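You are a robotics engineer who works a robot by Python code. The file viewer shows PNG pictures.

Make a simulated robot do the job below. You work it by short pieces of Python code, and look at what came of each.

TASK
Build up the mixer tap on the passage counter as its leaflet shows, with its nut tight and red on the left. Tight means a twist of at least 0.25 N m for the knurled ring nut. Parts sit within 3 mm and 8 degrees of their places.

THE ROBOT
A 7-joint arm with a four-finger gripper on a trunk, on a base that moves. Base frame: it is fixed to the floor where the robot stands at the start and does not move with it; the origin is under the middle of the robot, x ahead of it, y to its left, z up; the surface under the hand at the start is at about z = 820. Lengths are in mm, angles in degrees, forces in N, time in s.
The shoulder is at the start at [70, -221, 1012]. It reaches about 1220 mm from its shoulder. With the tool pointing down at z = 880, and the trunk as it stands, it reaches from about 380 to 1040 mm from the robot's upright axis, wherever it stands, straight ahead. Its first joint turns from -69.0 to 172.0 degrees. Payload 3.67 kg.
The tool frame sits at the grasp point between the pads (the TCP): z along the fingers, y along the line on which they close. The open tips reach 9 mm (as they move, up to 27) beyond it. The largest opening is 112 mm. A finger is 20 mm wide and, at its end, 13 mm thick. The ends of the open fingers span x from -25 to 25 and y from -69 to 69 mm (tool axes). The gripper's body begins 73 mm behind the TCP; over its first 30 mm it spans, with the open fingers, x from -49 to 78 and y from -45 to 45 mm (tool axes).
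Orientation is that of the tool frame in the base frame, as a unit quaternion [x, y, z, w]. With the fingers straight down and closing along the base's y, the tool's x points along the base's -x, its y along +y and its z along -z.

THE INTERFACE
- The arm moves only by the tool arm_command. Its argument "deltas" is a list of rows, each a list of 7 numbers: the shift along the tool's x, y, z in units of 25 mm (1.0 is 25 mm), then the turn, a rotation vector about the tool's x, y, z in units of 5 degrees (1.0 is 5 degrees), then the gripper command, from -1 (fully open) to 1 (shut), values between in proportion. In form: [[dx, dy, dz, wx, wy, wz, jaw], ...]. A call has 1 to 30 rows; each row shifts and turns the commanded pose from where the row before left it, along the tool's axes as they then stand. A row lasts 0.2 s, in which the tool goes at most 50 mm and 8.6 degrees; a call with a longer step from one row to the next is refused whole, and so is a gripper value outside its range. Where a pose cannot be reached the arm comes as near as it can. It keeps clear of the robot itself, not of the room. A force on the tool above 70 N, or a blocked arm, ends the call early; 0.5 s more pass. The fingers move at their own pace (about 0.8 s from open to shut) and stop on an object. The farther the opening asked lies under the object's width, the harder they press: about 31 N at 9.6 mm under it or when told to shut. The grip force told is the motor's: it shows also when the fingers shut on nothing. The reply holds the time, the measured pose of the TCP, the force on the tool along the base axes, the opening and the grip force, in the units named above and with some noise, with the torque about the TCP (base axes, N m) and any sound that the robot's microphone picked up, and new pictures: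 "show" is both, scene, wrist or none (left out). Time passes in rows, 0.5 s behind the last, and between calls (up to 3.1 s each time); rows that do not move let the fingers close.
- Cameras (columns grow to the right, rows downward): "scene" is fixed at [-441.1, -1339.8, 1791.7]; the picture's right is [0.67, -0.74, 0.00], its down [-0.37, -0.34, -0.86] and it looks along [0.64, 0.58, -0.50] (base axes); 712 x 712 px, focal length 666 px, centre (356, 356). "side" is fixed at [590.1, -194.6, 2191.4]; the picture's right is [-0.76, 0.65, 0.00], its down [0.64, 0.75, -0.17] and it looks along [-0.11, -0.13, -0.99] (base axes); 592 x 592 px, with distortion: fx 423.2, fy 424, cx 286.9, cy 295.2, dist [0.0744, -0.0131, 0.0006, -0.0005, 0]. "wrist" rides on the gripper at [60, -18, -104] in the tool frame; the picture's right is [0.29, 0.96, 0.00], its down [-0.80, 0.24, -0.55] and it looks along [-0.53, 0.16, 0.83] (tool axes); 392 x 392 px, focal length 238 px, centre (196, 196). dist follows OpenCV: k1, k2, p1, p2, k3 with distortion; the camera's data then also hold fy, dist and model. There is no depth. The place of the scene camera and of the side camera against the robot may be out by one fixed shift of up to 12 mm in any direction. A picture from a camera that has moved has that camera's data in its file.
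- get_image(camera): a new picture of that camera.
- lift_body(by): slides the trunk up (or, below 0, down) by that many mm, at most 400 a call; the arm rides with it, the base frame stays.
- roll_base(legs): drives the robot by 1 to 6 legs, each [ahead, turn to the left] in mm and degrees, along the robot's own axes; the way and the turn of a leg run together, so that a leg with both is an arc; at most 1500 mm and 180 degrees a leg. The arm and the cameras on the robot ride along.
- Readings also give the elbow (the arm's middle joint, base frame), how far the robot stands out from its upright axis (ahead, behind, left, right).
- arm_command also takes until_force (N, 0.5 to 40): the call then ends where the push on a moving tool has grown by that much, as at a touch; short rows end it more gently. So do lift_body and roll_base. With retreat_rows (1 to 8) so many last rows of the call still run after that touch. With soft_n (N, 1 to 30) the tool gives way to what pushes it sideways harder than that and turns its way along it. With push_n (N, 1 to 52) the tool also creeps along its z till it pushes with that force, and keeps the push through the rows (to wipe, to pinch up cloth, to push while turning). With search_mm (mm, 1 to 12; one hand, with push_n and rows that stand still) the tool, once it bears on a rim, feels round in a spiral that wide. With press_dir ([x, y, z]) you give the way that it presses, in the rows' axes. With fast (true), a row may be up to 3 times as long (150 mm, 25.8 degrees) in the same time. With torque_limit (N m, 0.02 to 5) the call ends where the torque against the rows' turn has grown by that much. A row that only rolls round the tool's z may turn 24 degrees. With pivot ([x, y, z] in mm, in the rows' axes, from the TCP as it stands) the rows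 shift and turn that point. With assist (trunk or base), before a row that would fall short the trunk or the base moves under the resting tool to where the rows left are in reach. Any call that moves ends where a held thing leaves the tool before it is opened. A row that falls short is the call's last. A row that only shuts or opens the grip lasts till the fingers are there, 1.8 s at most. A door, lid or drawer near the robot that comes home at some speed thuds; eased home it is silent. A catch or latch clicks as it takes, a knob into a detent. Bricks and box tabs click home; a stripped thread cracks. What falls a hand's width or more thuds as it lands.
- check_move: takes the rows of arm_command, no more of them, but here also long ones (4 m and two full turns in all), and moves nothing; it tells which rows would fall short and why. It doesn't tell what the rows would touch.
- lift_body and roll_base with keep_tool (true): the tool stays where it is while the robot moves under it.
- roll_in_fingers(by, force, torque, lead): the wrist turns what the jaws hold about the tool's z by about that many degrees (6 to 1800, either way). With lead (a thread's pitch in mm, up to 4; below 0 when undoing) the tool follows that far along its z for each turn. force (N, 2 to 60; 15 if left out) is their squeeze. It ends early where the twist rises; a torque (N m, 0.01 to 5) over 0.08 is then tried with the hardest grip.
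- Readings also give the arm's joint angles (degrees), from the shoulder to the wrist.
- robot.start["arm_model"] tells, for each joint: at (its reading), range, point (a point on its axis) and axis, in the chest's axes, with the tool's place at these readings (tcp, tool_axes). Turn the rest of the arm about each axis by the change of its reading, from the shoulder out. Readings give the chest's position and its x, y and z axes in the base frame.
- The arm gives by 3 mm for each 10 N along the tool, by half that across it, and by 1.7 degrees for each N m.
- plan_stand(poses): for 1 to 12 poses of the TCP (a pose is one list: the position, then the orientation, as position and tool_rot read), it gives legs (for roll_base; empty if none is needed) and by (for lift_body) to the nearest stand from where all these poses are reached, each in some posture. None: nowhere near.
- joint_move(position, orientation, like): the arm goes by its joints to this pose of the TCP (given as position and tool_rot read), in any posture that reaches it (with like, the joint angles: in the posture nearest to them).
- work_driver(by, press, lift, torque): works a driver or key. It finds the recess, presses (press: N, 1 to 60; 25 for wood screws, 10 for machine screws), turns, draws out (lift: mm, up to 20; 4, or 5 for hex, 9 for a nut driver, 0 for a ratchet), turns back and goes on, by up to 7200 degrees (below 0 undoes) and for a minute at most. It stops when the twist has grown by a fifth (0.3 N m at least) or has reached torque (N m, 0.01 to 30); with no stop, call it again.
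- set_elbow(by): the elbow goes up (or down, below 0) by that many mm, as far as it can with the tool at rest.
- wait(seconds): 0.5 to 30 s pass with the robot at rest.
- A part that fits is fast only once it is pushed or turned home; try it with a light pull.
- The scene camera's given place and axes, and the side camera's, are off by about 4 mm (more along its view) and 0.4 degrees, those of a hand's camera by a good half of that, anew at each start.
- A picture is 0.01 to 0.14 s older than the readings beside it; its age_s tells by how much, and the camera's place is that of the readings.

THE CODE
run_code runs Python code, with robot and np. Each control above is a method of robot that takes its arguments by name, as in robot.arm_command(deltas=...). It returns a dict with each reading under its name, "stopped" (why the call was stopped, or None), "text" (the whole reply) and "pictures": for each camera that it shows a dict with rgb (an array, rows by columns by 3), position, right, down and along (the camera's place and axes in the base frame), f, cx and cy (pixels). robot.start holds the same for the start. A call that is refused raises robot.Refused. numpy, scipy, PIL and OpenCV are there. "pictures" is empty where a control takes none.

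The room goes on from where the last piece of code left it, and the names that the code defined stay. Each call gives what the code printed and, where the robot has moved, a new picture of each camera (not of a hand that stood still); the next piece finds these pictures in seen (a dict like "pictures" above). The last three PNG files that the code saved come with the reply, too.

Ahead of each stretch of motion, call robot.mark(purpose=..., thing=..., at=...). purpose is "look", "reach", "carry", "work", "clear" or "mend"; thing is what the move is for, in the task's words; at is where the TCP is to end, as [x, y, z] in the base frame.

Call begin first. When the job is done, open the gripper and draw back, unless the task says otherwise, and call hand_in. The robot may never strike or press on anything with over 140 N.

Request:
begin()

```text
The code runs in /workdir/runs/start0.
time: 0.0
position: [661.8, -318.8, 1191.0]
tool_rot: [0.0, 1.0, 0.001, 0.0]
contact_force: [-0.1, -1.1, -0.9]
torque: [0.03, -0.01, 0.02]
finger_gap: 111.8
grip_force: 0.1
joint angles: [169.5, 0.2, -10.5, 96.6, 1.8, -73.1, -10.9]
elbow: [199.5, -231.9, 1517.4]
trunk travel left (down, up): [-460.0, 380.0]
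robot x, y, heading: [-0.5, 1.3, 0.2]
stands out: [714.0, 280.0, 300.0, 397.0]
chest position: [-0.5, -0.8, 1012.2]
chest axes: [[1.0, 0.0, -0.0001], [0.0, 1.0, 0.0003], [0.0001, -0.0003, 1.0]]
at 0 s; pictures: scene, wrist, side
```

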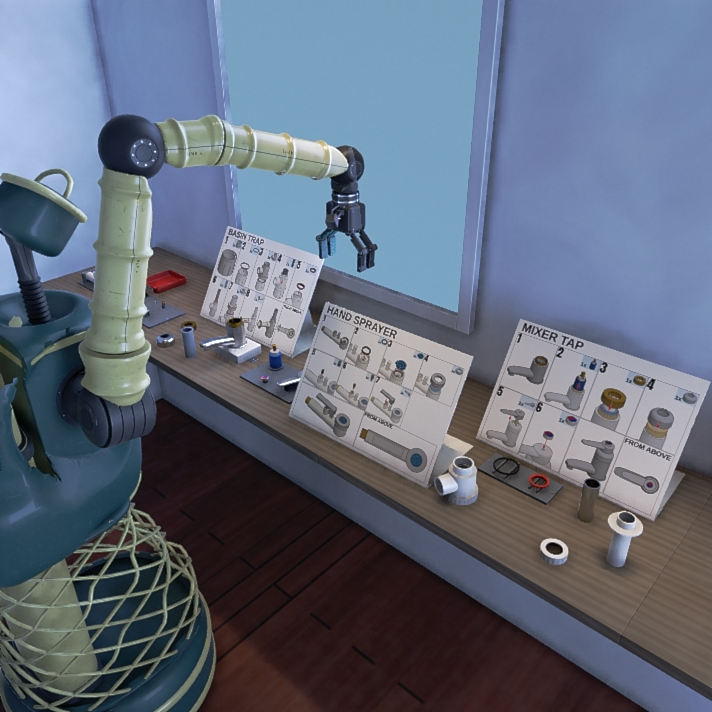

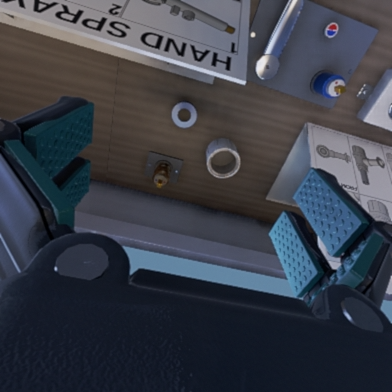

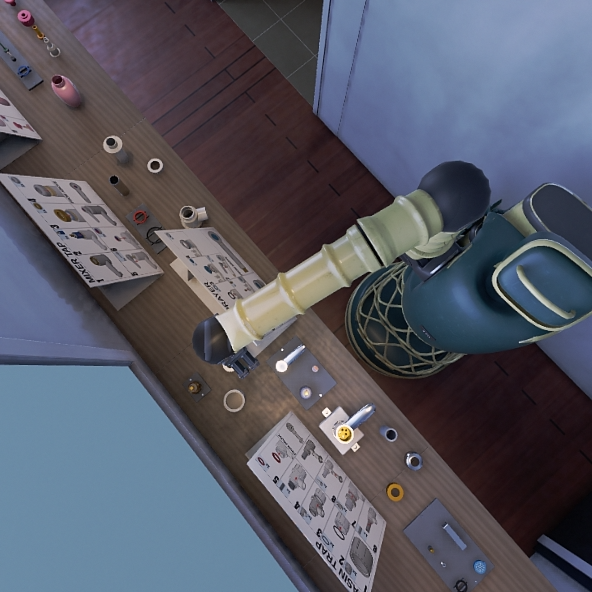

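```python
from PIL import Image
import cv2, os
print(robot.start.keys())
print(robot.start['arm_model'])
P=robot.start['pictures']
for k,v in P.items():
    print(k,{a:(b if a!='rgb' else b.shape) for a,b in v.items()})
def crop(p,x0,y0,x1,y1,s,name):
    im=p['rgb'] if isinstance(p,dict) else p
    c=im[y0:y1,x0:x1]
    c=cv2.resize(c,None,fx=s,fy=s,interpolation=cv2.INTER_CUBIC)
    Image.fromarray(c).save(name)
crop(P['scene'],470,310,712,530,4.5,'a.png')
crop(P['scene'],130,270,330,420,5,'b.png')
crop(P['side'],260,330,450,520,5,'c.png')
```

```text
dict_keys(['stopped', 'text', 'time', 'position', 'tool_rot', 'contact_force', 'torque', 'finger_gap', 'grip_force', 'joint angles', 'elbow', 'trunk travel left (down, up)', 'robot x, y, heading', 'stands out', 'chest position', 'chest axes', 'pictures', 'arm_model'])
{'at': [169.55, 0.2, -10.54, 96.56, 1.77, -73.12, -10.91], 'range': [[-66.0, 170.0], [-23.0, 147.0], [-147.0, 147.0], [2.0, 144.0], [-164.0, 164.0], [-115.0, 115.0], [-172.0, 172.0]], 'point': [[69.9, -135.9, 0.1], [69.9, -221.2, 0.2], [98.1, -221.7, 153.6], [199.5, -229.5, 505.0], [354.4, -258.2, 495.4], [661.2, -317.4, 400.8], [661.2, -317.5, 345.8]], 'axis': [[0.0, -1.0, 0.0003], [0.9834, -0.0001, -0.1813], [0.1813, -0.0031, 0.9834], [0.1805, 0.9831, -0.0301], [0.9397, -0.1814, -0.29], [-0.1893, -0.9819, 0.0006], [0.0002, -0.0007, -1.0]], 'slides': [False, False, False, False, False, False, False], 'tcp': [661.2, -317.6, 179.3], 'tool_axes': [[-1.0, 0.0001, -0.0002], [0.0001, 1.0, -0.0007], [0.0002, -0.0007, -1.0]]}
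scene {'position': array([ -441.1, -1339.8,  1791.7]), 'right': array([ 0.6674, -0.7447,  0.    ]), 'down': array([-0.3738, -0.335 , -0.8649]), 'along': array([ 0.6441,  0.5772, -0.502 ]), 'f': 666.1, 'cx': 356.0, 'cy': 356.0, 'age_s': 0.026, 'rgb': (712, 712, 3)}
wrist {'position': array([ 600.7, -335.9, 1295.5]), 'right': array([-0.2869,  0.9579, -0.0023]), 'down': array([0.7976, 0.2402, 0.5534]), 'along': array([ 0.5306,  0.157 , -0.8329]), 'f': 238.4, 'cx': 196.0, 'cy': 196.0, 'age_s': 0.019, 'rgb': (392, 392, 3)}
side {'position': array([ 590.1, -194.6, 2191.4]), 'right': array([-0.7592,  0.6508,  0.    ]), 'down': array([ 0.6412,  0.748 , -0.1711]), 'along': array([-0.1114, -0.1299, -0.9853]), 'f': 423.2, 'cx': 286.9, 'cy': 295.2, 'fy': 424.0, 'dist': array([ 0.0744, -0.0131,  0.0006, -0.0005,  0.    ]), 'model': 'radial', 'age_s': 0.042, 'rgb': (592, 592, 3)}
at 0 s; pictures: a.png, b.png, c.png
```

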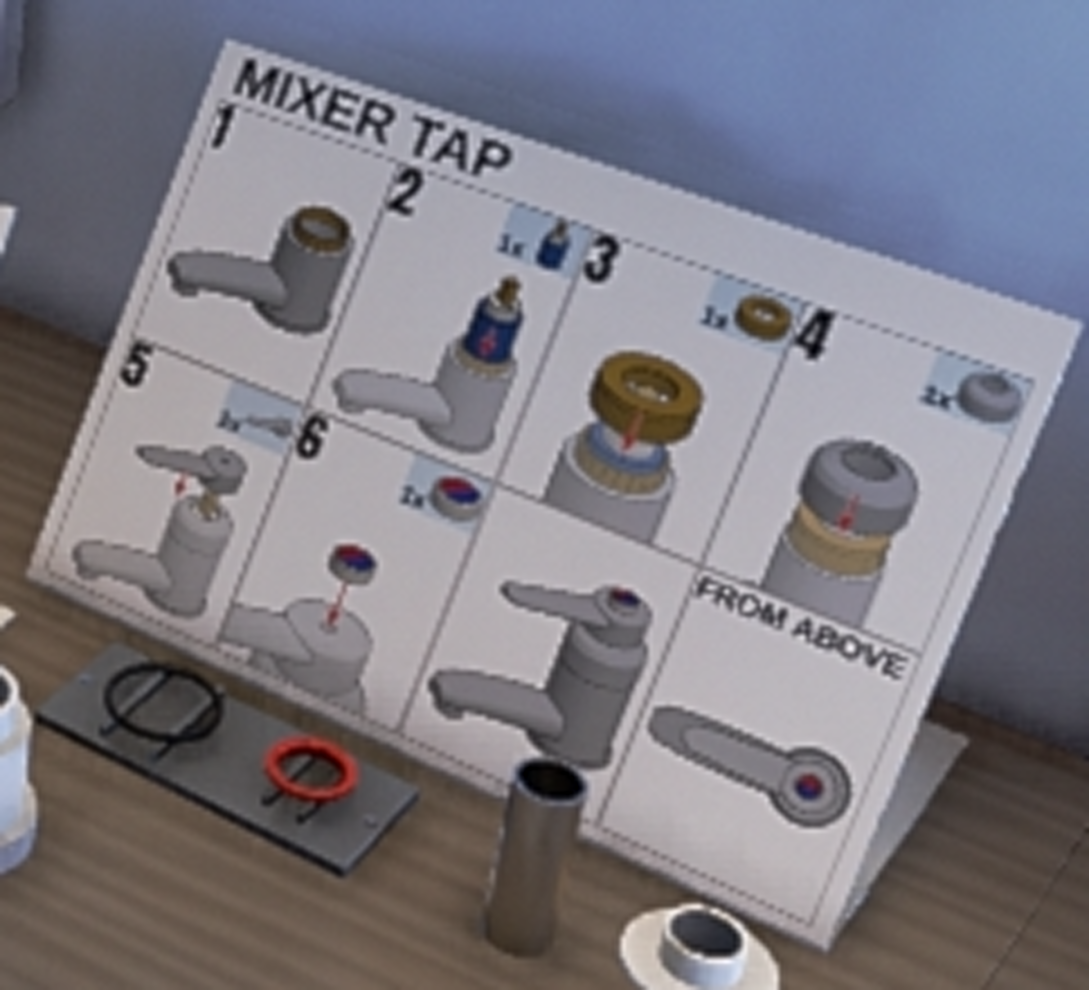

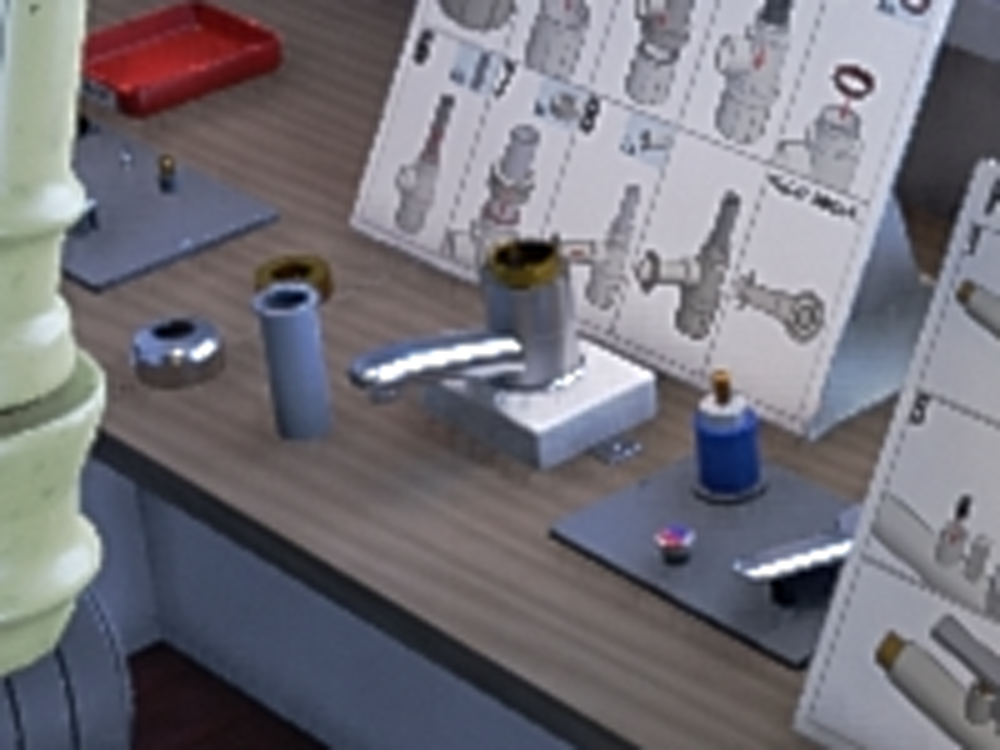

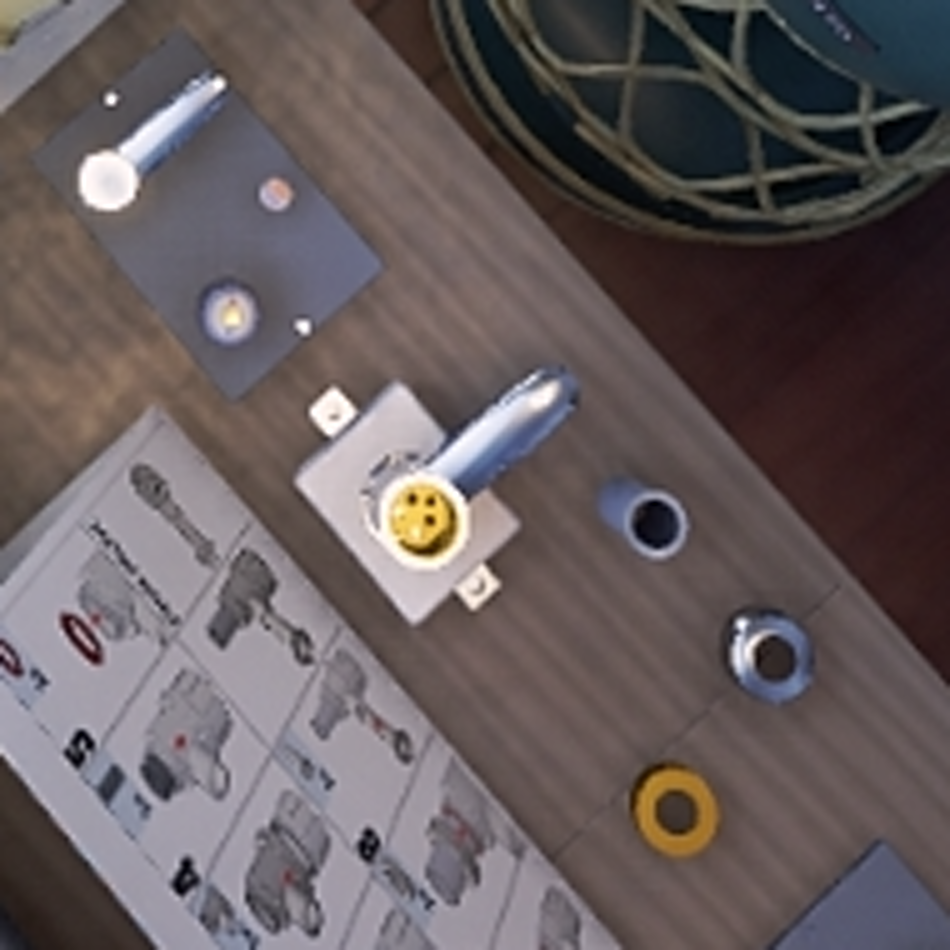

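```python
from scipy.spatial.transform import Rotation as R
def getp(cam):
    r=robot.get_image(camera=cam)
    return r['pictures'][cam]
def avg(cam,n=8):
    ps=[getp(cam) for i in range(n)]
    p=dict(ps[-1]); 
    p['rgbf']=np.mean([q['rgb'].astype(np.float32) for q in ps],0)
    p['rgb']=p['rgbf'].round().astype(np.uint8)
    for k in ['position','right','down','along']:
        p[k]=np.mean([q[k] for q in ps],0)
    return p
S0=avg('scene',12); D0=avg('side',12); W0=avg('wrist',8)
def ray(p,u,v):
    if 'dist' in p:
        K=np.array([[p['f'],0,p['cx']],[0,p['fy'],p['cy']],[0,0,1]])
        x,y=cv2.undistortPoints(np.array([[[u,v]]],float),K,np.array(p['dist']))[0,0]
    else:
        x,y=(u-p['cx'])/p['f'],(v-p['cy'])/p['f']
    d=p['right']*x+p['down']*y+p['along']
    return np.array(p['position'],float),d/np.linalg.norm(d)
def hit(p,u,v,z):
    o,d=ray(p,u,v); return o+d*(z-o[2])/d[2]
def proj(p,X):
    X=np.atleast_2d(X)-p['position']
    x=X@p['right']/(X@p['along']); y=X@p['down']/(X@p['along'])
    if 'dist' in p:
        k1,k2,p1,p2,k3=p['dist']; r2=x*x+y*y; k=1+k1*r2+k2*r2**2+k3*r2**3
        x,y=x*k+2*p1*x*y+p2*(r2+2*x*x), y*k+p1*(r2+2*y*y)+2*p2*x*y
    return np.stack([x*p['f']+p['cx'],y*p.get('fy',p['f'])+p['cy']],-1)
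def tri(obs):
    A=np.zeros((3,3));b=np.zeros(3);rs=[ray(*o) for o in obs]
    for o,d in rs:
        M=np.eye(3)-np.outer(d,d);A+=M;b+=M@o
    X=np.linalg.solve(A,b)
    return X.round(1),[round(float(np.linalg.norm(np.cross(X-o,d))),1) for o,d in rs]
src=np.float32([[520.3,318.8],[710,381],[654.5,521],[475.5,437.5]])
dst=np.float32([[0,0],[1400,0],[1400,1000],[0,1000]])
H=cv2.getPerspectiveTransform(src,dst)
Image.fromarray(cv2.warpPerspective(S0['rgb'],H,(1400,1000),flags=cv2.INTER_LANCZOS4)).save('a.png')
crop(W0,230,0,392,140,7,'b.png')
crop(D0,270,335,390,465,8,'c.png')
print(robot.get_image(camera='wrist')['text'])
```

```text
taken
at 0 s; pictures: a.png, b.png, c.png
```

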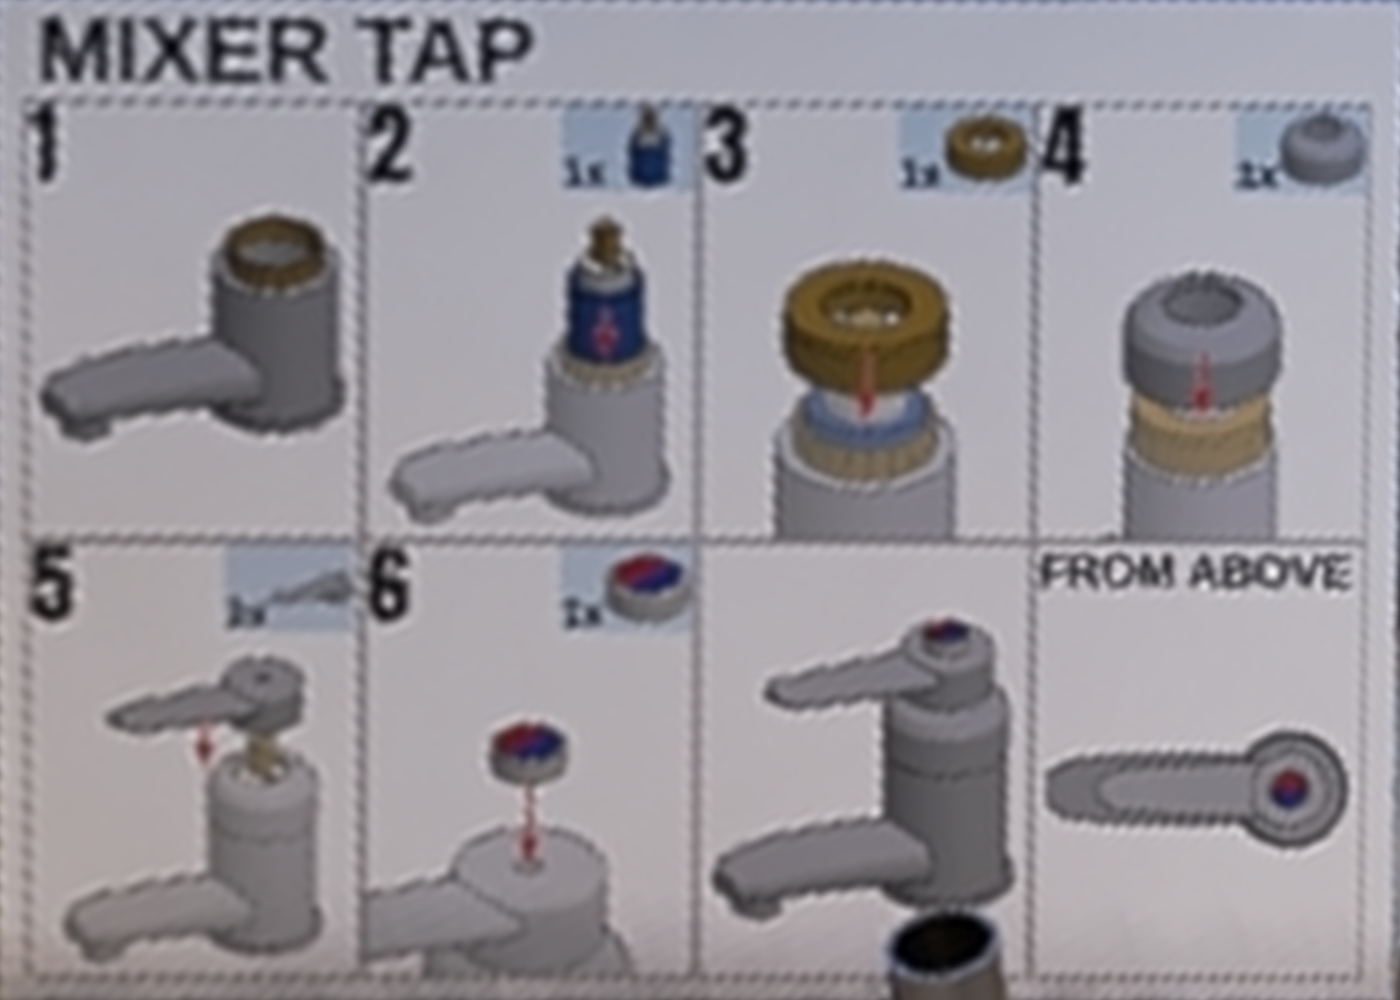

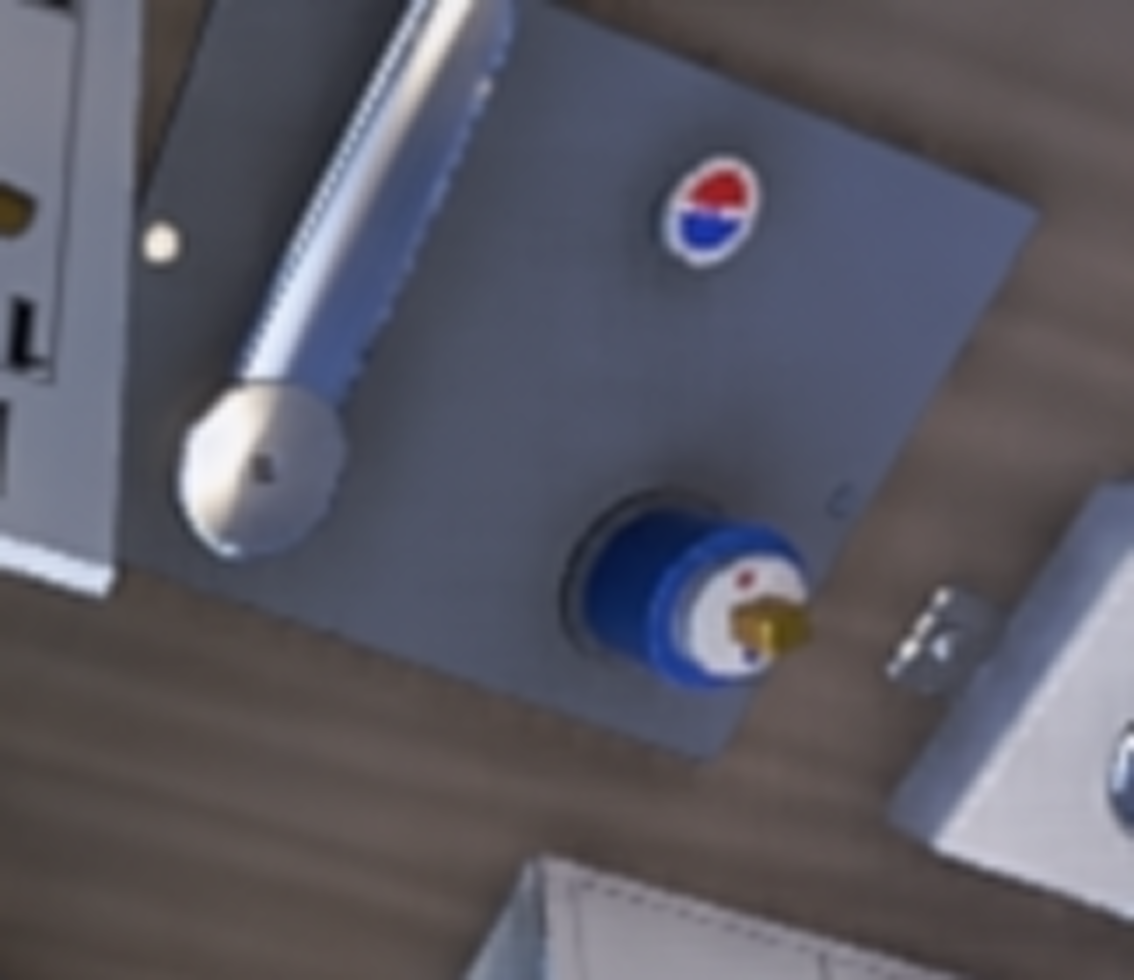

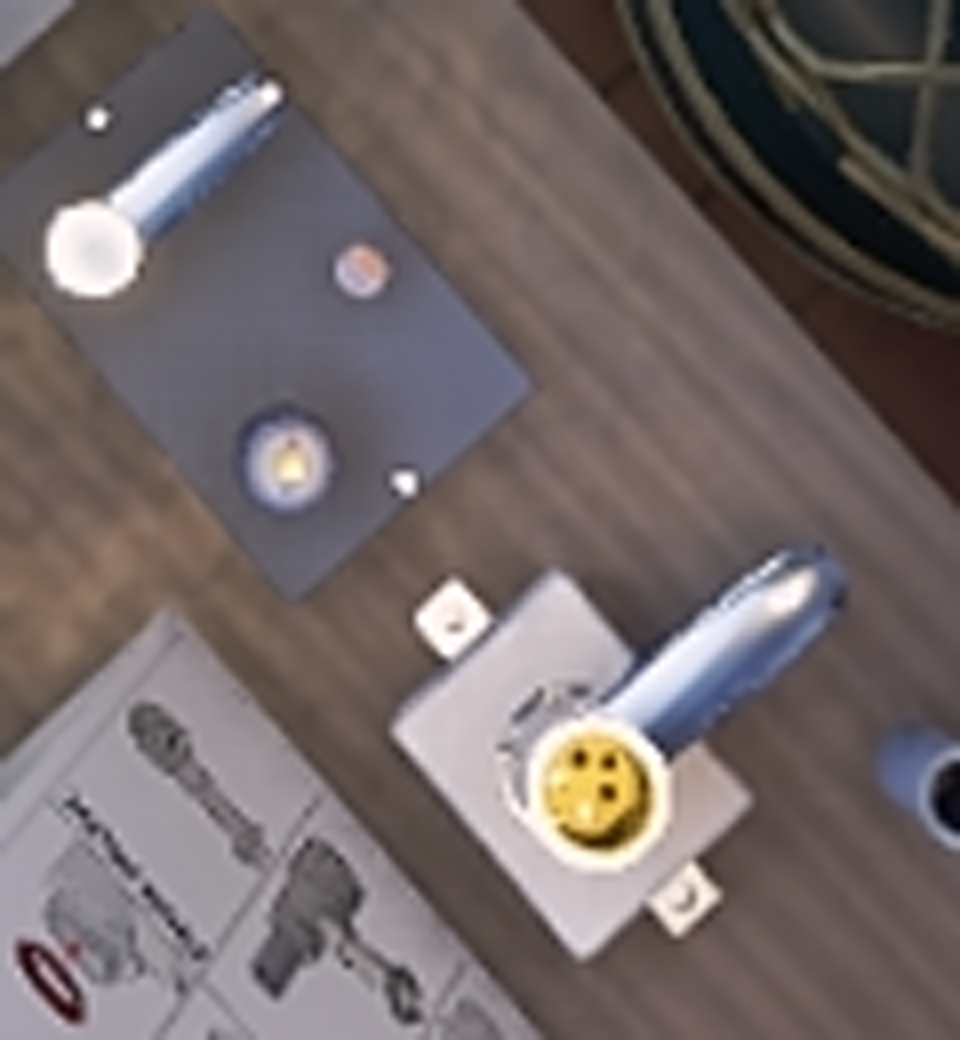

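```python
def sc(X,Y): return (S0,130+X/5,270+Y/5)
def sd(X,Y): return (D0,260+X/5,330+Y/5)
def sd8(X,Y): return (D0,270+X/8,335+Y/8)
def wr(X,Y): return (W0,230+X/7,Y/7)
pts={'plug':[sc(675,536),sd8(362,269),wr(713,210)],
'stemtop':[sc(721,374),sd8(292,468),wr(787,628)],
'matcorner':[sc(551,530),sd8(535,388),wr(1040,210)],
'leverhub':[sd8(94,248),wr(262,468)],
'bodytop':[sc(523,254),sd8(598,793)],
'cap':[sc(174,327),sd(773,658)],
'nut':[sc(293,268),sd(677,812)],
'pipe':[sc(286,297),sd(656,523)],
'blockc':[sc(541,433),sd8(560,571)],
'blockc2':[sc(655,372),sd8(393,735),wr(935,843)],
'spout':[sc(355,370),sd8(835,565)],
'levertip':[sc(737,568),sd8(280,82)],
'trapTL':[(S0,228,226),(D0,372,592)],
'trapTR':[(S0,324,259),(D0,247,461)],
'trapBR':[sc(808,437),sd8(168,608),wr(540,857)],
'sprTL':[(S0,326,302),(W0,246,84)],
'sprTR':[(S0,473,356),(D0,156,231)],
}
for k,o in pts.items():
    print(k,tri(o), [hit(*q,tri(o)[0][2]).round(1)[:2] for q in o])
crop(S0,190,305,310,400,10,'a.png')
crop(S0,145,310,215,365,14,'b.png')
crop(D0,370,415,435,510,12,'c.png')
```

```text
plug (array([ 527.4, -138.4,  842. ]), [3.3, 5.7, 3.7]) [array([ 529.2, -141.3]), array([ 521.7, -137.7]), array([ 530.7, -136.7])]
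stemtop (array([ 597.1, -104. ,  900.4]), [2.9, 5.1, 3.4]) [array([ 598.2, -106.9]), array([ 592.1, -102.9]), array([ 600.3, -102.6])]
matcorner (array([504.3, -59.2, 824.5]), [4.1, 4.9, 3.1]) [array([505.7, -63.7]), array([499.4, -58.4]), array([506.3, -56.6])]
leverhub (array([ 600.9, -212.2,  849.1]), [4.7, 4.7]) [array([ 596.2, -212.1]), array([ 605.7, -212.3])]
bodytop (array([584.9,  47.7, 926.8]), [3.0, 3.0]) [array([586.7,  45.1]), array([582.6,  49.7])]
cap (array([478.1, 252.7, 848.9]), [2.8, 2.8]) [array([479.6, 249.9]), array([475.9, 254.6])]
nut (array([580.3, 279.3, 840. ]), [3.8, 3.8]) [array([582.2, 275.5]), array([577.4, 281.9])]
pipe (array([484.1, 138.1, 907.2]), [3.4, 3.4]) [array([485.9, 134.7]), array([481.4, 140.4])]
blockc (array([542.5,  -6.9, 848.5]), [4.3, 4.3]) [array([545.2, -10.5]), array([539.2,  -4. ])]
blockc2 (array([632. ,  -3. , 849.3]), [3.3, 5.1, 2.3]) [array([633.8,  -5.9]), array([627.3,  -0.9]), array([634.3,  -2.7])]
spout (array([465.4,  50. , 900.1]), [3.3, 3.3]) [array([467.2,  46.9]), array([462.8,  52.2])]
levertip (array([ 503. , -215.6,  865.5]), [3.9, 3.9]) [array([ 505.8, -218.4]), array([ 500.1, -213. ])]
trapTL (array([ 770.5,  294.6, 1103.3]), [10.8, 10.8]) [array([775.4, 283.4]), array([762.6, 302.3])]
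trapTR (array([ 810.3,  -92.9, 1084.1]), [3.0, 3.0]) [array([813. , -94.6]), array([808.1, -90.9])]
trapBR (array([668.5, -90.6, 824.9]), [4.2, 5.2, 3.5]) [array([669.6, -95.4]), array([663.4, -89.3]), array([671.3, -87.9])]
sprTL (array([ 620. , -288.2, 1080.2]), [0.8, 0.8]) [array([ 620.4, -288.9]), array([ 619.5, -287.6])]
sprTR (array([ 623. , -709.2, 1085.3]), [6.3, 6.3]) [array([ 630.2, -711.6]), array([ 619. , -703.8])]
at 0 s; pictures: a.png, b.png, c.png
```

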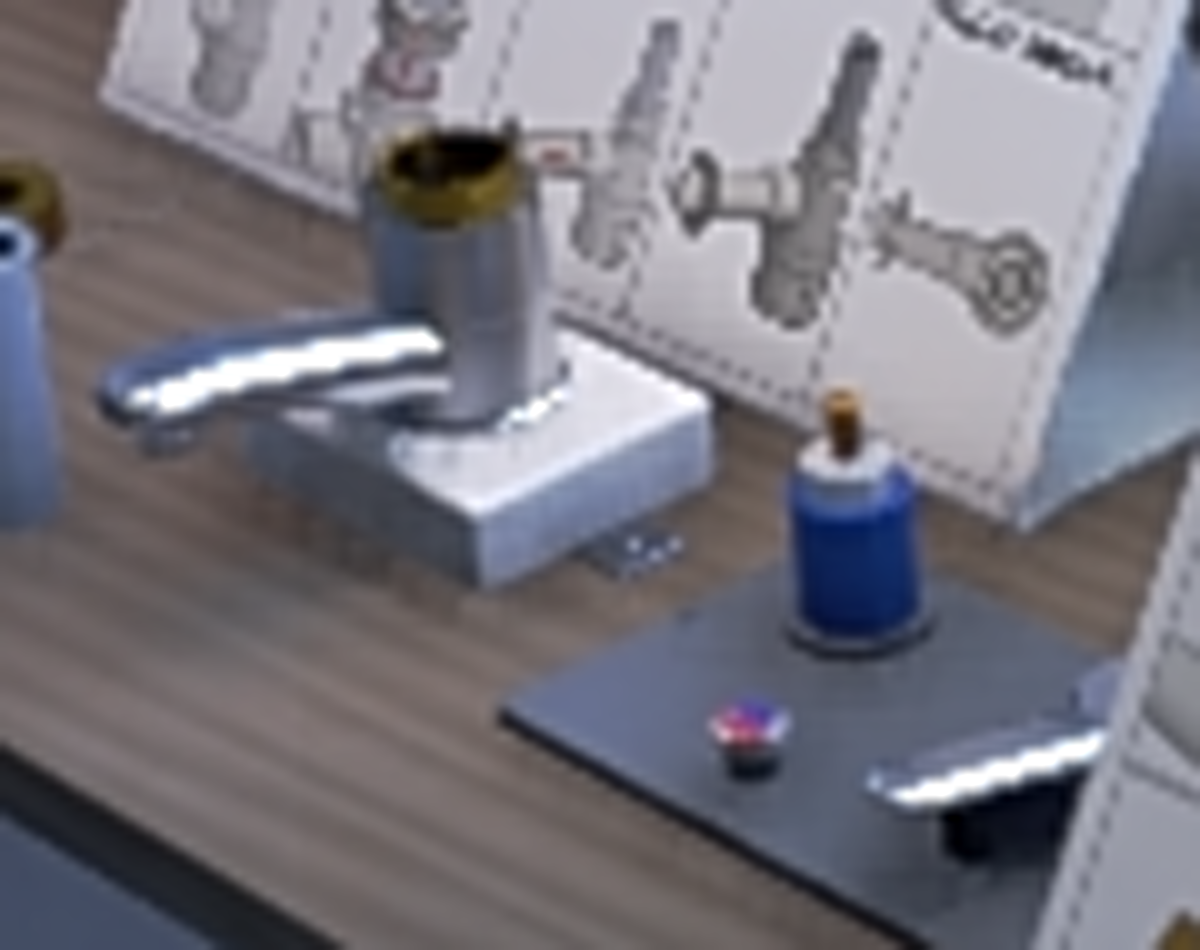

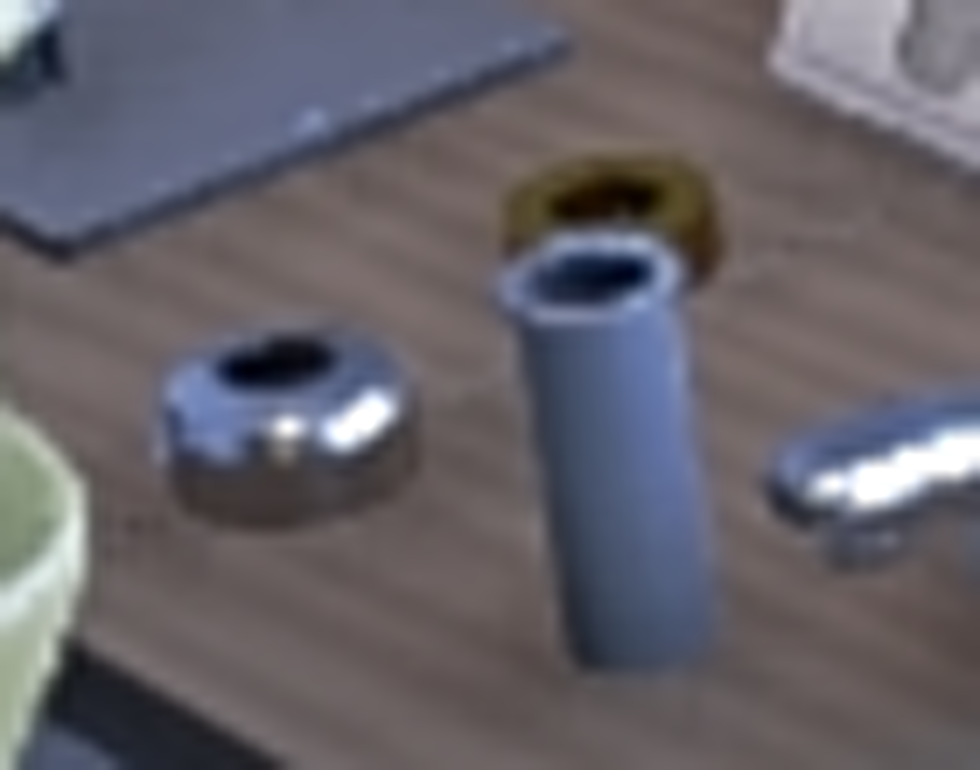

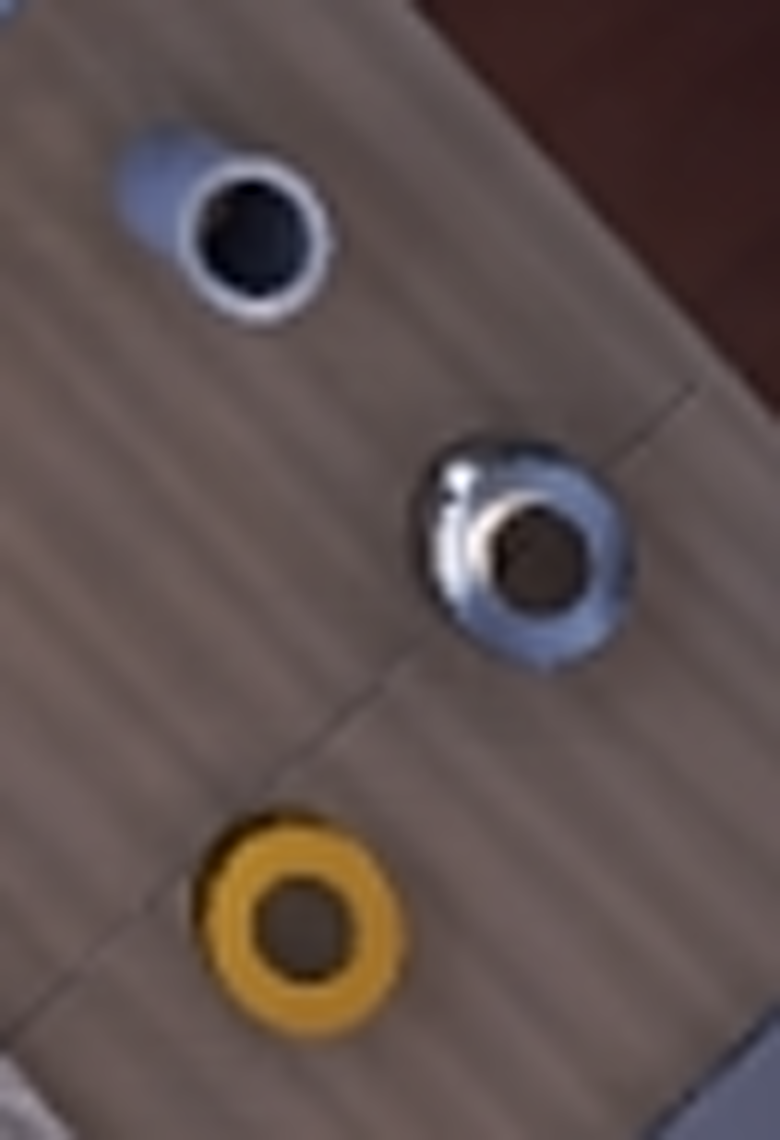

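```python
def ang(v): return float(np.degrees(np.arctan2(v[1],v[0])))
r_=hit(*wr(745,579),880); b_=hit(*wr(751,655),880); print('cart dots',r_,b_,ang(r_-b_))
r_=hit(*wr(721,189),842); b_=hit(*wr(705,230),842); print('plug',r_,b_,ang(r_-b_))
c=[hit(*sd8(*q),849) for q in [(560,571),(393,735),(580,962),(755,800)]]
print(np.round(c,1),ang(c[1]-c[0]),ang(c[2]-c[3]),ang(c[3]-c[0]),ang(c[2]-c[1]))
print('trap leaflet bottom',hit(*sc(352,222),822),hit(*sc(808,437),822))
print('sprayer bottom',hit(S0,289,416,822))
R0=R.from_quat([0,1,0,0])
def Ry(psi): return R.from_euler('z',psi,degrees=True)*R0
def yaw_of(q):
    x=R.from_quat(q).apply([-1,0,0]); return ang(x)
def jaw(g): return float(np.clip(1-2*g/112,-1,1))
st={'p':np.array(robot.start['position'],float),'R':R.from_quat(robot.start['tool_rot']),'j':-1.0,'last':robot.start}
def rows_from(poses,js,p0=None,R0_=None):
    p=st['p'] if p0 is None else p0; Rc=st['R'] if R0_ is None else R0_
    rows=[]
    for (q,Rq),j in zip(poses,js):
        d=Rc.inv().apply(q-p)/25; w=np.degrees((Rc.inv()*Rq).as_rotvec())/5
        rows.append([*map(float,d),*map(float,w),float(j)]); p,Rc=q,Rq
    return rows
def plan(wps,Rt=None,g=None,v=35,w=7,blend=40,rot_span=(0,1),jaw_span=(0,1),nmin=2):
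    P_=[st['p']]+[np.array(q,float) for q in wps]
    pts=[P_[0]]
    for i in range(1,len(P_)-1):
        a,b,c=P_[i-1],P_[i],P_[i+1]
        la,lc=np.linalg.norm(a-b),np.linalg.norm(c-b)
        A=b+(a-b)/la*min(blend,la*0.5); C=b+(c-b)/lc*min(blend,lc*0.5)
        for t in np.linspace(0,1,12): pts.append((1-t)**2*A+2*t*(1-t)*b+t*t*C)
    pts.append(P_[-1]); pts=np.array(pts)
    s=np.r_[0,np.cumsum(np.linalg.norm(np.diff(pts,axis=0),axis=1)+1e-9)]
    Rt=st['R'] if Rt is None else Rt
    rv=(st['R'].inv()*Rt).as_rotvec(); a=np.degrees(np.linalg.norm(rv))
    n=int(max(nmin,np.ceil(max(s[-1]/v,a/w/(rot_span[1]-rot_span[0]))*1.25)))
    t=np.arange(1,n+1)/n; e=0.2
    u=np.where(t<e,t*t/(2*e),np.where(t>1-e,1-e-(1-t)**2/(2*e),t-e/2))/(1-e)
    jt=st['j'] if g is None else jaw(g)
    f=lambda x,sp:np.clip((x-sp[0])/(sp[1]-sp[0]),0,1)
    poses=[(np.array([np.interp(x*s[-1],s,pts[:,k]) for k in range(3)]),st['R']*R.from_rotvec(rv*f(x,rot_span))) for x in u]
    js=[st['j']+(jt-st['j'])*f(x,jaw_span) for x in u]
    return poses,js
def rep(r):
    st['last']=r
    z=R.from_quat(r['tool_rot']).apply([0,0,1])
    print('t',r['time'],'pos',r['position'],'yaw %.1f'%yaw_of(r['tool_rot']),'lean',np.degrees(z[:2]).round(2),'F',r['contact_force'],'T',r['torque'],'gap',r['finger_gap'],'gf',r['grip_force'],'stop:',r['stopped'])
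    known=('time','position','tool_rot','contact_force','torque','finger_gap','grip_force','trunk travel','robot x','stands out','chest')
    for l in r['text'].split('\n'):
        if not l.startswith(known): print('   ',l)
def run(poses,js,**kw):
    rows=rows_from(poses,js)
    r=robot.arm_command(deltas=rows,**kw)
    if r['stopped'] or 'push_n' in kw or 'soft_n' in kw:
        st['p']=np.array(r['position'],float); st['R']=R.from_quat(r['tool_rot'])
    else:
        st['p'],st['R']=poses[-1]
    st['j']=js[-1]; rep(r); return r
def go(wps,Rt=None,g=None,kw={},**k):
    return run(*plan(wps,Rt,g,**k),**kw)
ps,js=plan([[610,-150,1170],[600,-103,1060]],Ry(45),g=80,blend=80)
print(len(ps)); print(robot.check_move(deltas=rows_from(ps,js))['text'])
for q,ps_ in [([600,-103,895],75),([588,48,950],0),([582,280,845],0),([480,253,848],0),([605,-212,865],0),([530,-137,860],80)]:
    print(q,robot.plan_stand(poses=[[*q,*Ry(ps_).as_quat()]])['text'])
```

```text
cart dots [ 594.10704824 -105.99967652  880.        ] [607.63085577 -95.0219899  880.        ] -140.9327094181712
plug [ 526.8679638  -137.27512737  842.        ] [ 534.39428975 -136.27239545  842.        ] -172.41117751677407
[[539.2  -4.1 849. ]
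 [627.3  -0.9 849. ]
 [627.4 104.4 849. ]
 [538.8 104.7 849. ]] 2.1057498259293768 -0.15493061405091518 90.22938039550976 89.95297004594062
trap leaflet bottom [666.17441702 331.43821517 822.        ] [672.89662663 -91.6391077  822.        ]
sprayer bottom [ 467.38441177 -299.83040039  822.        ]
11
would fall short: row 4, 5, 6, 7 (row 4: the arm would meet the robot's body; short by 24.0 mm and 4.0 degrees; another posture of the arm reaches the last pose; with assist the robot looks for a place from which the rows are in reach)
[600, -103, 895] legs: []
by: 0.0
[588, 48, 950] legs: []
by: 0.0
[582, 280, 845] legs: []
by: -100.0
[480, 253, 848] legs: []
by: -100.0
[605, -212, 865] legs: []
by: 0.0
[530, -137, 860] legs: []
by: 0.0
at 0 s; pictures: scene, wrist, side
```

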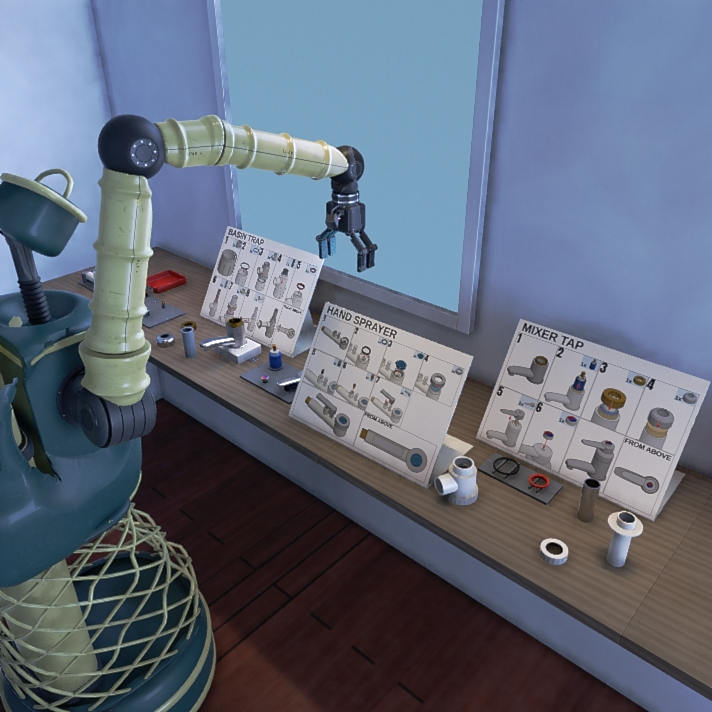

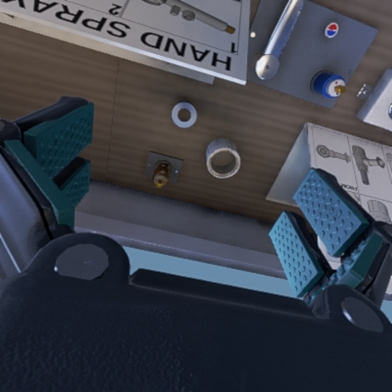

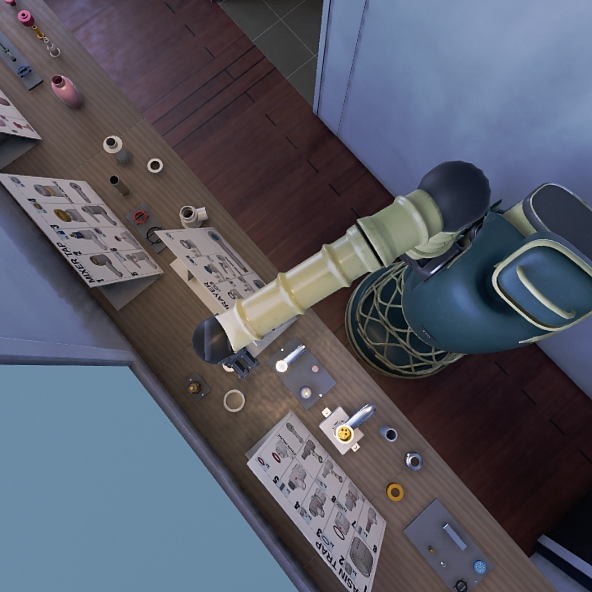

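```python
route=[([600,-103,1060],45),([600,-103,895],90),([600,-103,1030],90),([588,48,1030],-20),([588,48,950],-20),([588,48,1030],0),([582,280,1000],0),([582,280,845],0),([582,280,1000],0),([480,253,1000],0),([480,253,848],0),([480,253,1020],0),([588,48,1020],0),([605,-212,1000],0),([605,-212,865],0),([605,-212,1000],0),([530,-137,950],80),([530,-137,860],80),([530,-137,1030],80),([588,48,1030],0)]
def test(th,dz=0):
    Rb=R.from_euler('z',-th,degrees=True)
    ps=[(Rb.apply(q)-[0,0,dz],Rb*Ry(a)) for q,a in route]
    print(th,dz,robot.check_move(deltas=rows_from(ps,[-1]*len(ps)))['text'])
for th in [0,10,15,20,25,30]:
    try: test(th)
    except Exception as e: print(th,e)
```

```text
0 0 would fall short: row 1, 2 (row 1: the arm would meet the robot's body; short by 154.0 mm and 27.0 degrees; another posture of the arm reaches the last pose; with assist the robot looks for a place from which the rows are in reach)
10 0 would fall short: row 1, 2 (row 1: the arm would meet the robot's body; short by 106.0 mm and 19.0 degrees; another posture of the arm reaches the last pose; with assist the robot looks for a place from which the rows are in reach)
15 0 would fall short: row 1, 2, 3, 4, 5, 6, 7, 8, 9, 10, 11, 12, 13, 14, 17, 19, 20 (row 1: the arm would meet the robot's body; short by 97.0 mm and 16.0 degrees; another posture of the arm reaches the last pose; with assist the robot looks for a place from which the rows are in reach)
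20 0 would fall short: row 1, 2, 3, 4, 5, 6, 7, 8, 9, 10, 11, 12, 13, 14, 17, 19, 20 (row 1: the arm would meet the robot's body; short by 101.0 mm and 14.0 degrees; another posture of the arm reaches the last pose; with assist the robot looks for a place from which the rows are in reach)
25 0 would fall short: row 1, 2, 3, 4, 5, 6, 7, 8, 9, 10, 11, 12, 13, 14, 17, 19, 20 (row 1: the arm would meet the robot's body; short by 115.0 mm and 11.0 degrees; another posture of the arm reaches the last pose; with assist the robot looks for a place from which the rows are in reach)
30 0 would fall short: row 1, 2, 3, 4, 5, 6, 7, 8, 9, 10, 11, 12, 13, 14, 18, 19, 20 (row 1: the arm would meet the robot's body; short by 140.0 mm and 9.0 degrees; another posture of the arm reaches the last pose; with assist the robot looks for a place from which the rows are in reach)
at 0 s; pictures: scene, wrist, side
```

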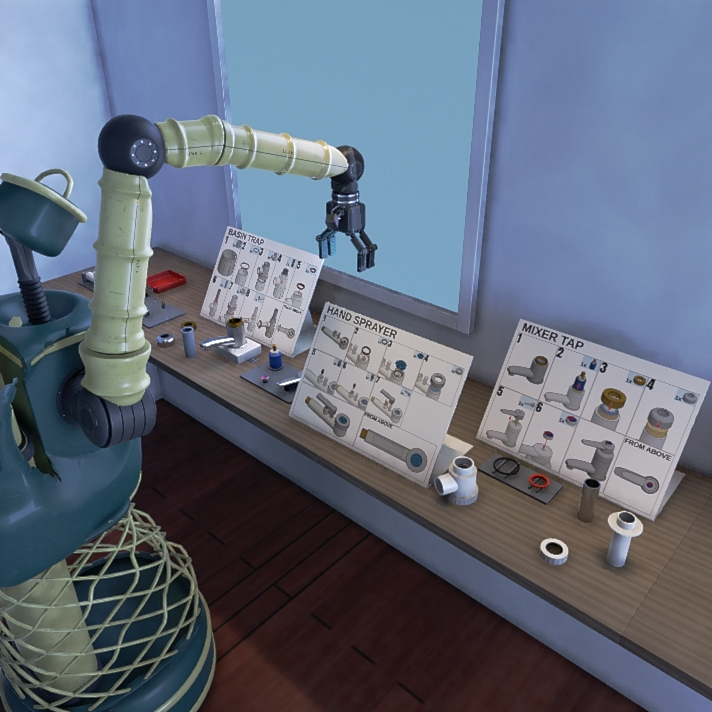

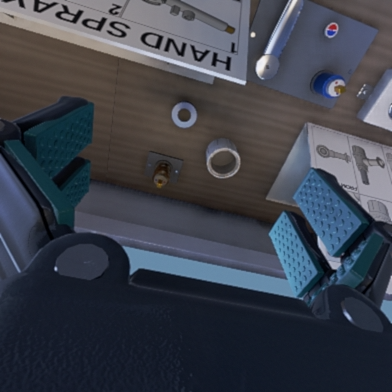

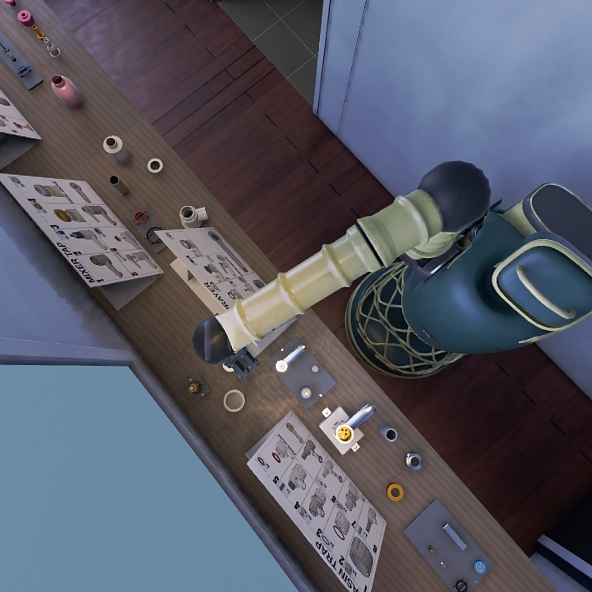

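```python
route=[([680,-200,1170],0),([660,-120,1080],30),([605,-103,1000],60),([600,-103,895],90),([600,-103,1010],90),([588,48,1010],-40),([588,48,950],-40),([588,48,1030],0),([582,280,1000],0),([582,280,845],0),([582,280,1000],0),([480,253,1000],0),([480,253,848],0),([480,253,1020],0),([588,48,1020],0),([605,-212,980],0),([605,-212,865],0),([605,-212,980],0),([530,-137,930],80),([530,-137,860],80),([530,-137,950],80),([588,48,1030],0)]
for th,dz in [(0,0),(0,50),(0,100),(0,150),(10,100),(15,150),(20,150),(20,200)]:
    try: test(th,dz)
    except Exception as e: print(th,e)
AM=robot.start['arm_model']
def fk(q):
    Rm=R.identity(); t=np.zeros(3); pts=[]
    for i in range(7):
        p=np.array(AM['point'][i]); a=np.array(AM['axis'][i])
        pts.append(Rm.apply(p)+t)
        Ri=R.from_rotvec(a/np.linalg.norm(a)*np.radians(q[i]-AM['at'][i]))
        t=t+Rm.apply(p-Ri.apply(p)); Rm=Rm*Ri
    return Rm.apply(AM['tcp'])+t, Rm*R.from_matrix(np.array(AM['tool_axes']).T), np.array(pts)
from scipy.optimize import least_squares
def ik(p,Rt,q0,chest=np.array([0,0,1012.])):
    lo,hi=np.array(AM['range']).T
    def f(q):
        a,b,_=fk(q); return np.r_[a+chest-p,np.degrees((b*Rt.inv()).as_rotvec())*5,(q-q0)*0.02]
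    s=least_squares(f,np.clip(q0,lo+.01,hi-.01),bounds=(lo,hi)); return s.x,np.linalg.norm(s.fun[:6])
for dz in [0,100]:
    q=np.array(AM['at'])
    for p,a in route:
        q,e=ik(np.array(p),Ry(a),q,np.array([0,0,1012.+dz])); print(dz,p,a,q.round(0),round(e,1),(fk(q)[2][3]+[0,0,1012+dz]).round(0))
```

```text
0 0 every row is in reach
0 50 every row is in reach
0 100 every row is in reach
0 150 every row is in reach
10 100 every row is in reach
15 150 every row is in reach
20 150 every row is in reach
20 200 every row is in reach
0 [680, -200, 1170] 0 [168.  -6.  -4.  97.   7. -71.  -5.] 0.0 [ 215. -166. 1510.]
0 [660, -120, 1080] 30 [166.  -4.   8. 105.   2. -60. -22.] 0.0 [ 229. -183. 1507.]
0 [605, -103, 1000] 60 [165.   2.  16. 117.  -8. -50. -40.] 0.0 [ 239. -233. 1505.]
0 [600, -103, 895] 90 [155.   6.  19. 122. -22. -39. -58.] 0.0 [ 316. -267. 1469.]
0 [600, -103, 1010] 90 [164.  10.  22. 117. -19. -52. -60.] 0.0 [ 248. -296. 1496.]
0 [588, 48, 1010] -40 [170. -19.  18. 112.  18. -54.  51.] 0.0 [ 189.  -39. 1486.]
0 [588, 48, 950] -40 [166. -20.  18. 114.  20. -47.  50.] 0.0 [ 220.  -29. 1473.]
0 [588, 48, 1030] 0 [168. -10.  24. 110.   4. -54.  24.] 0.0 [ 213. -118. 1503.]
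0 [582, 280, 1000] 0 [160. -23.  38.  92.   6. -58.  40.] 0.0 [ 257.    3. 1444.]
0 [582, 280, 845] 0 [146. -23.  40.  97.  -9. -44.  51.] 0.0 [ 353.    4. 1388.]
0 [582, 280, 1000] 0 [155. -17.  44.  92.  -7. -58.  50.] 0.0 [ 304.  -45. 1443.]
0 [480, 253, 1000] 0 [163. -14.  49. 106.  -5. -53.  54.] 0.0 [ 238.  -71. 1482.]
0 [480, 253, 848] 0 [155. -22.  46. 111.  -6. -37.  54.] 0.0 [ 292.   -4. 1431.]
0 [480, 253, 1020] 0 [164. -13.  50. 105.  -5. -55.  53.] 0.0 [ 231.  -78. 1487.]
0 [588, 48, 1020] 0 [160.   2.  34. 111. -15. -54.  41.] 0.0 [ 272. -215. 1492.]
0 [605, -212, 980] 0 [163.  19.  14. 120. -28. -51.  28.] 0.0 [ 247. -379. 1476.]
0 [605, -212, 865] 0 [154.  16.  11. 123. -32. -37.  30.] 0.0 [ 322. -355. 1449.]
0 [605, -212, 980] 0 [163.  19.  14. 120. -28. -51.  27.] 0.0 [ 247. -378. 1477.]
0 [530, -137, 930] 80 [156.  28.  32. 130. -47. -52. -24.] 0.0 [ 289. -450. 1426.]
0 [530, -137, 860] 80 [151.  25.  28. 132. -53. -44. -20.] 0.0 [ 333. -424. 1414.]
0 [530, -137, 950] 80 [157.  29.  33. 129. -46. -55. -25.] 0.0 [ 278. -457. 1428.]
0 [588, 48, 1030] 0 [163.  -1.  32. 110. -10. -55.  37.] 0.0 [ 253. -194. 1499.]
100 [680, -200, 1170] 0 [164.  -6.  -3. 104.   8. -60.  -5.] 0.0 [ 247. -166. 1599.]
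100 [660, -120, 1080] 30 [160.  -4.   9. 111.   1. -49. -21.] 0.0 [ 278. -179. 1588.]
100 [605, -103, 1000] 60 [157.   1.  15. 121. -10. -38. -38.] 0.0 [ 303. -217. 1578.]
100 [600, -103, 895] 90 [147.   3.  17. 123. -25. -28. -55.] 0.0 [ 385. -234. 1527.]
100 [600, -103, 1010] 90 [157.   7.  20. 121. -22. -41. -57.] 0.0 [ 307. -274. 1573.]
100 [588, 48, 1010] -40 [164. -23.  17. 116.  23. -43.  47.] 0.0 [ 238.   -8. 1557.]
100 [588, 48, 950] -40 [158. -23.  18. 117.  22. -36.  48.] 0.0 [ 281.   -7. 1538.]
100 [588, 48, 1030] 0 [161. -13.  24. 115.   6. -43.  22.] 0.0 [ 262.  -90. 1578.]
100 [582, 280, 1000] 0 [152. -23.  39.  96.  -3. -48.  46.] 0.0 [ 316.    4. 1513.]
100 [582, 280, 845] 0 [135. -23.  40.  97. -23. -38.  62.] 0.0 [ 420.    4. 1426.]
100 [582, 280, 1000] 0 [145. -16.  47.  96. -20. -51.  60.] 0.0 [ 375.  -54. 1500.]
100 [480, 253, 1000] 0 [153. -14.  51. 110. -19. -44.  65.] 0.0 [ 319.  -67. 1543.]
100 [480, 253, 848] 0 [143. -23.  45. 111. -25. -30.  70.] 0.0 [ 375.    6. 1469.]
100 [480, 253, 1020] 0 [152. -12.  53. 109. -21. -47.  67.] 0.0 [ 324.  -85. 1547.]
100 [588, 48, 1020] 0 [150.   5.  38. 115. -30. -47.  54.] 0.0 [ 356. -242. 1548.]
100 [605, -212, 980] 0 [153.  24.  17. 123. -43. -44.  40.] 0.0 [ 317. -420. 1526.]
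100 [605, -212, 865] 0 [143.  19.  13. 124. -49. -31.  44.] 0.0 [ 396. -378. 1487.]
100 [605, -212, 980] 0 [153.  23.  17. 123. -43. -44.  39.] 0.0 [ 316. -418. 1527.]
100 [530, -137, 930] 80 [145.  28.  31. 133. -62. -45. -13.] 0.0 [ 363. -448. 1479.]
100 [530, -137, 860] 80 [139.  24.  27. 133. -70. -37.  -7.] 0.0 [ 411. -416. 1455.]
100 [530, -137, 950] 80 [146.  29.  32. 132. -60. -48. -14.] 0.0 [ 351. -460. 1481.]
100 [588, 48, 1030] 0 [153.   1.  35. 115. -22. -46.  47.] 0.0 [ 330. -212. 1564.]
at 0 s; pictures: scene, wrist, side
```

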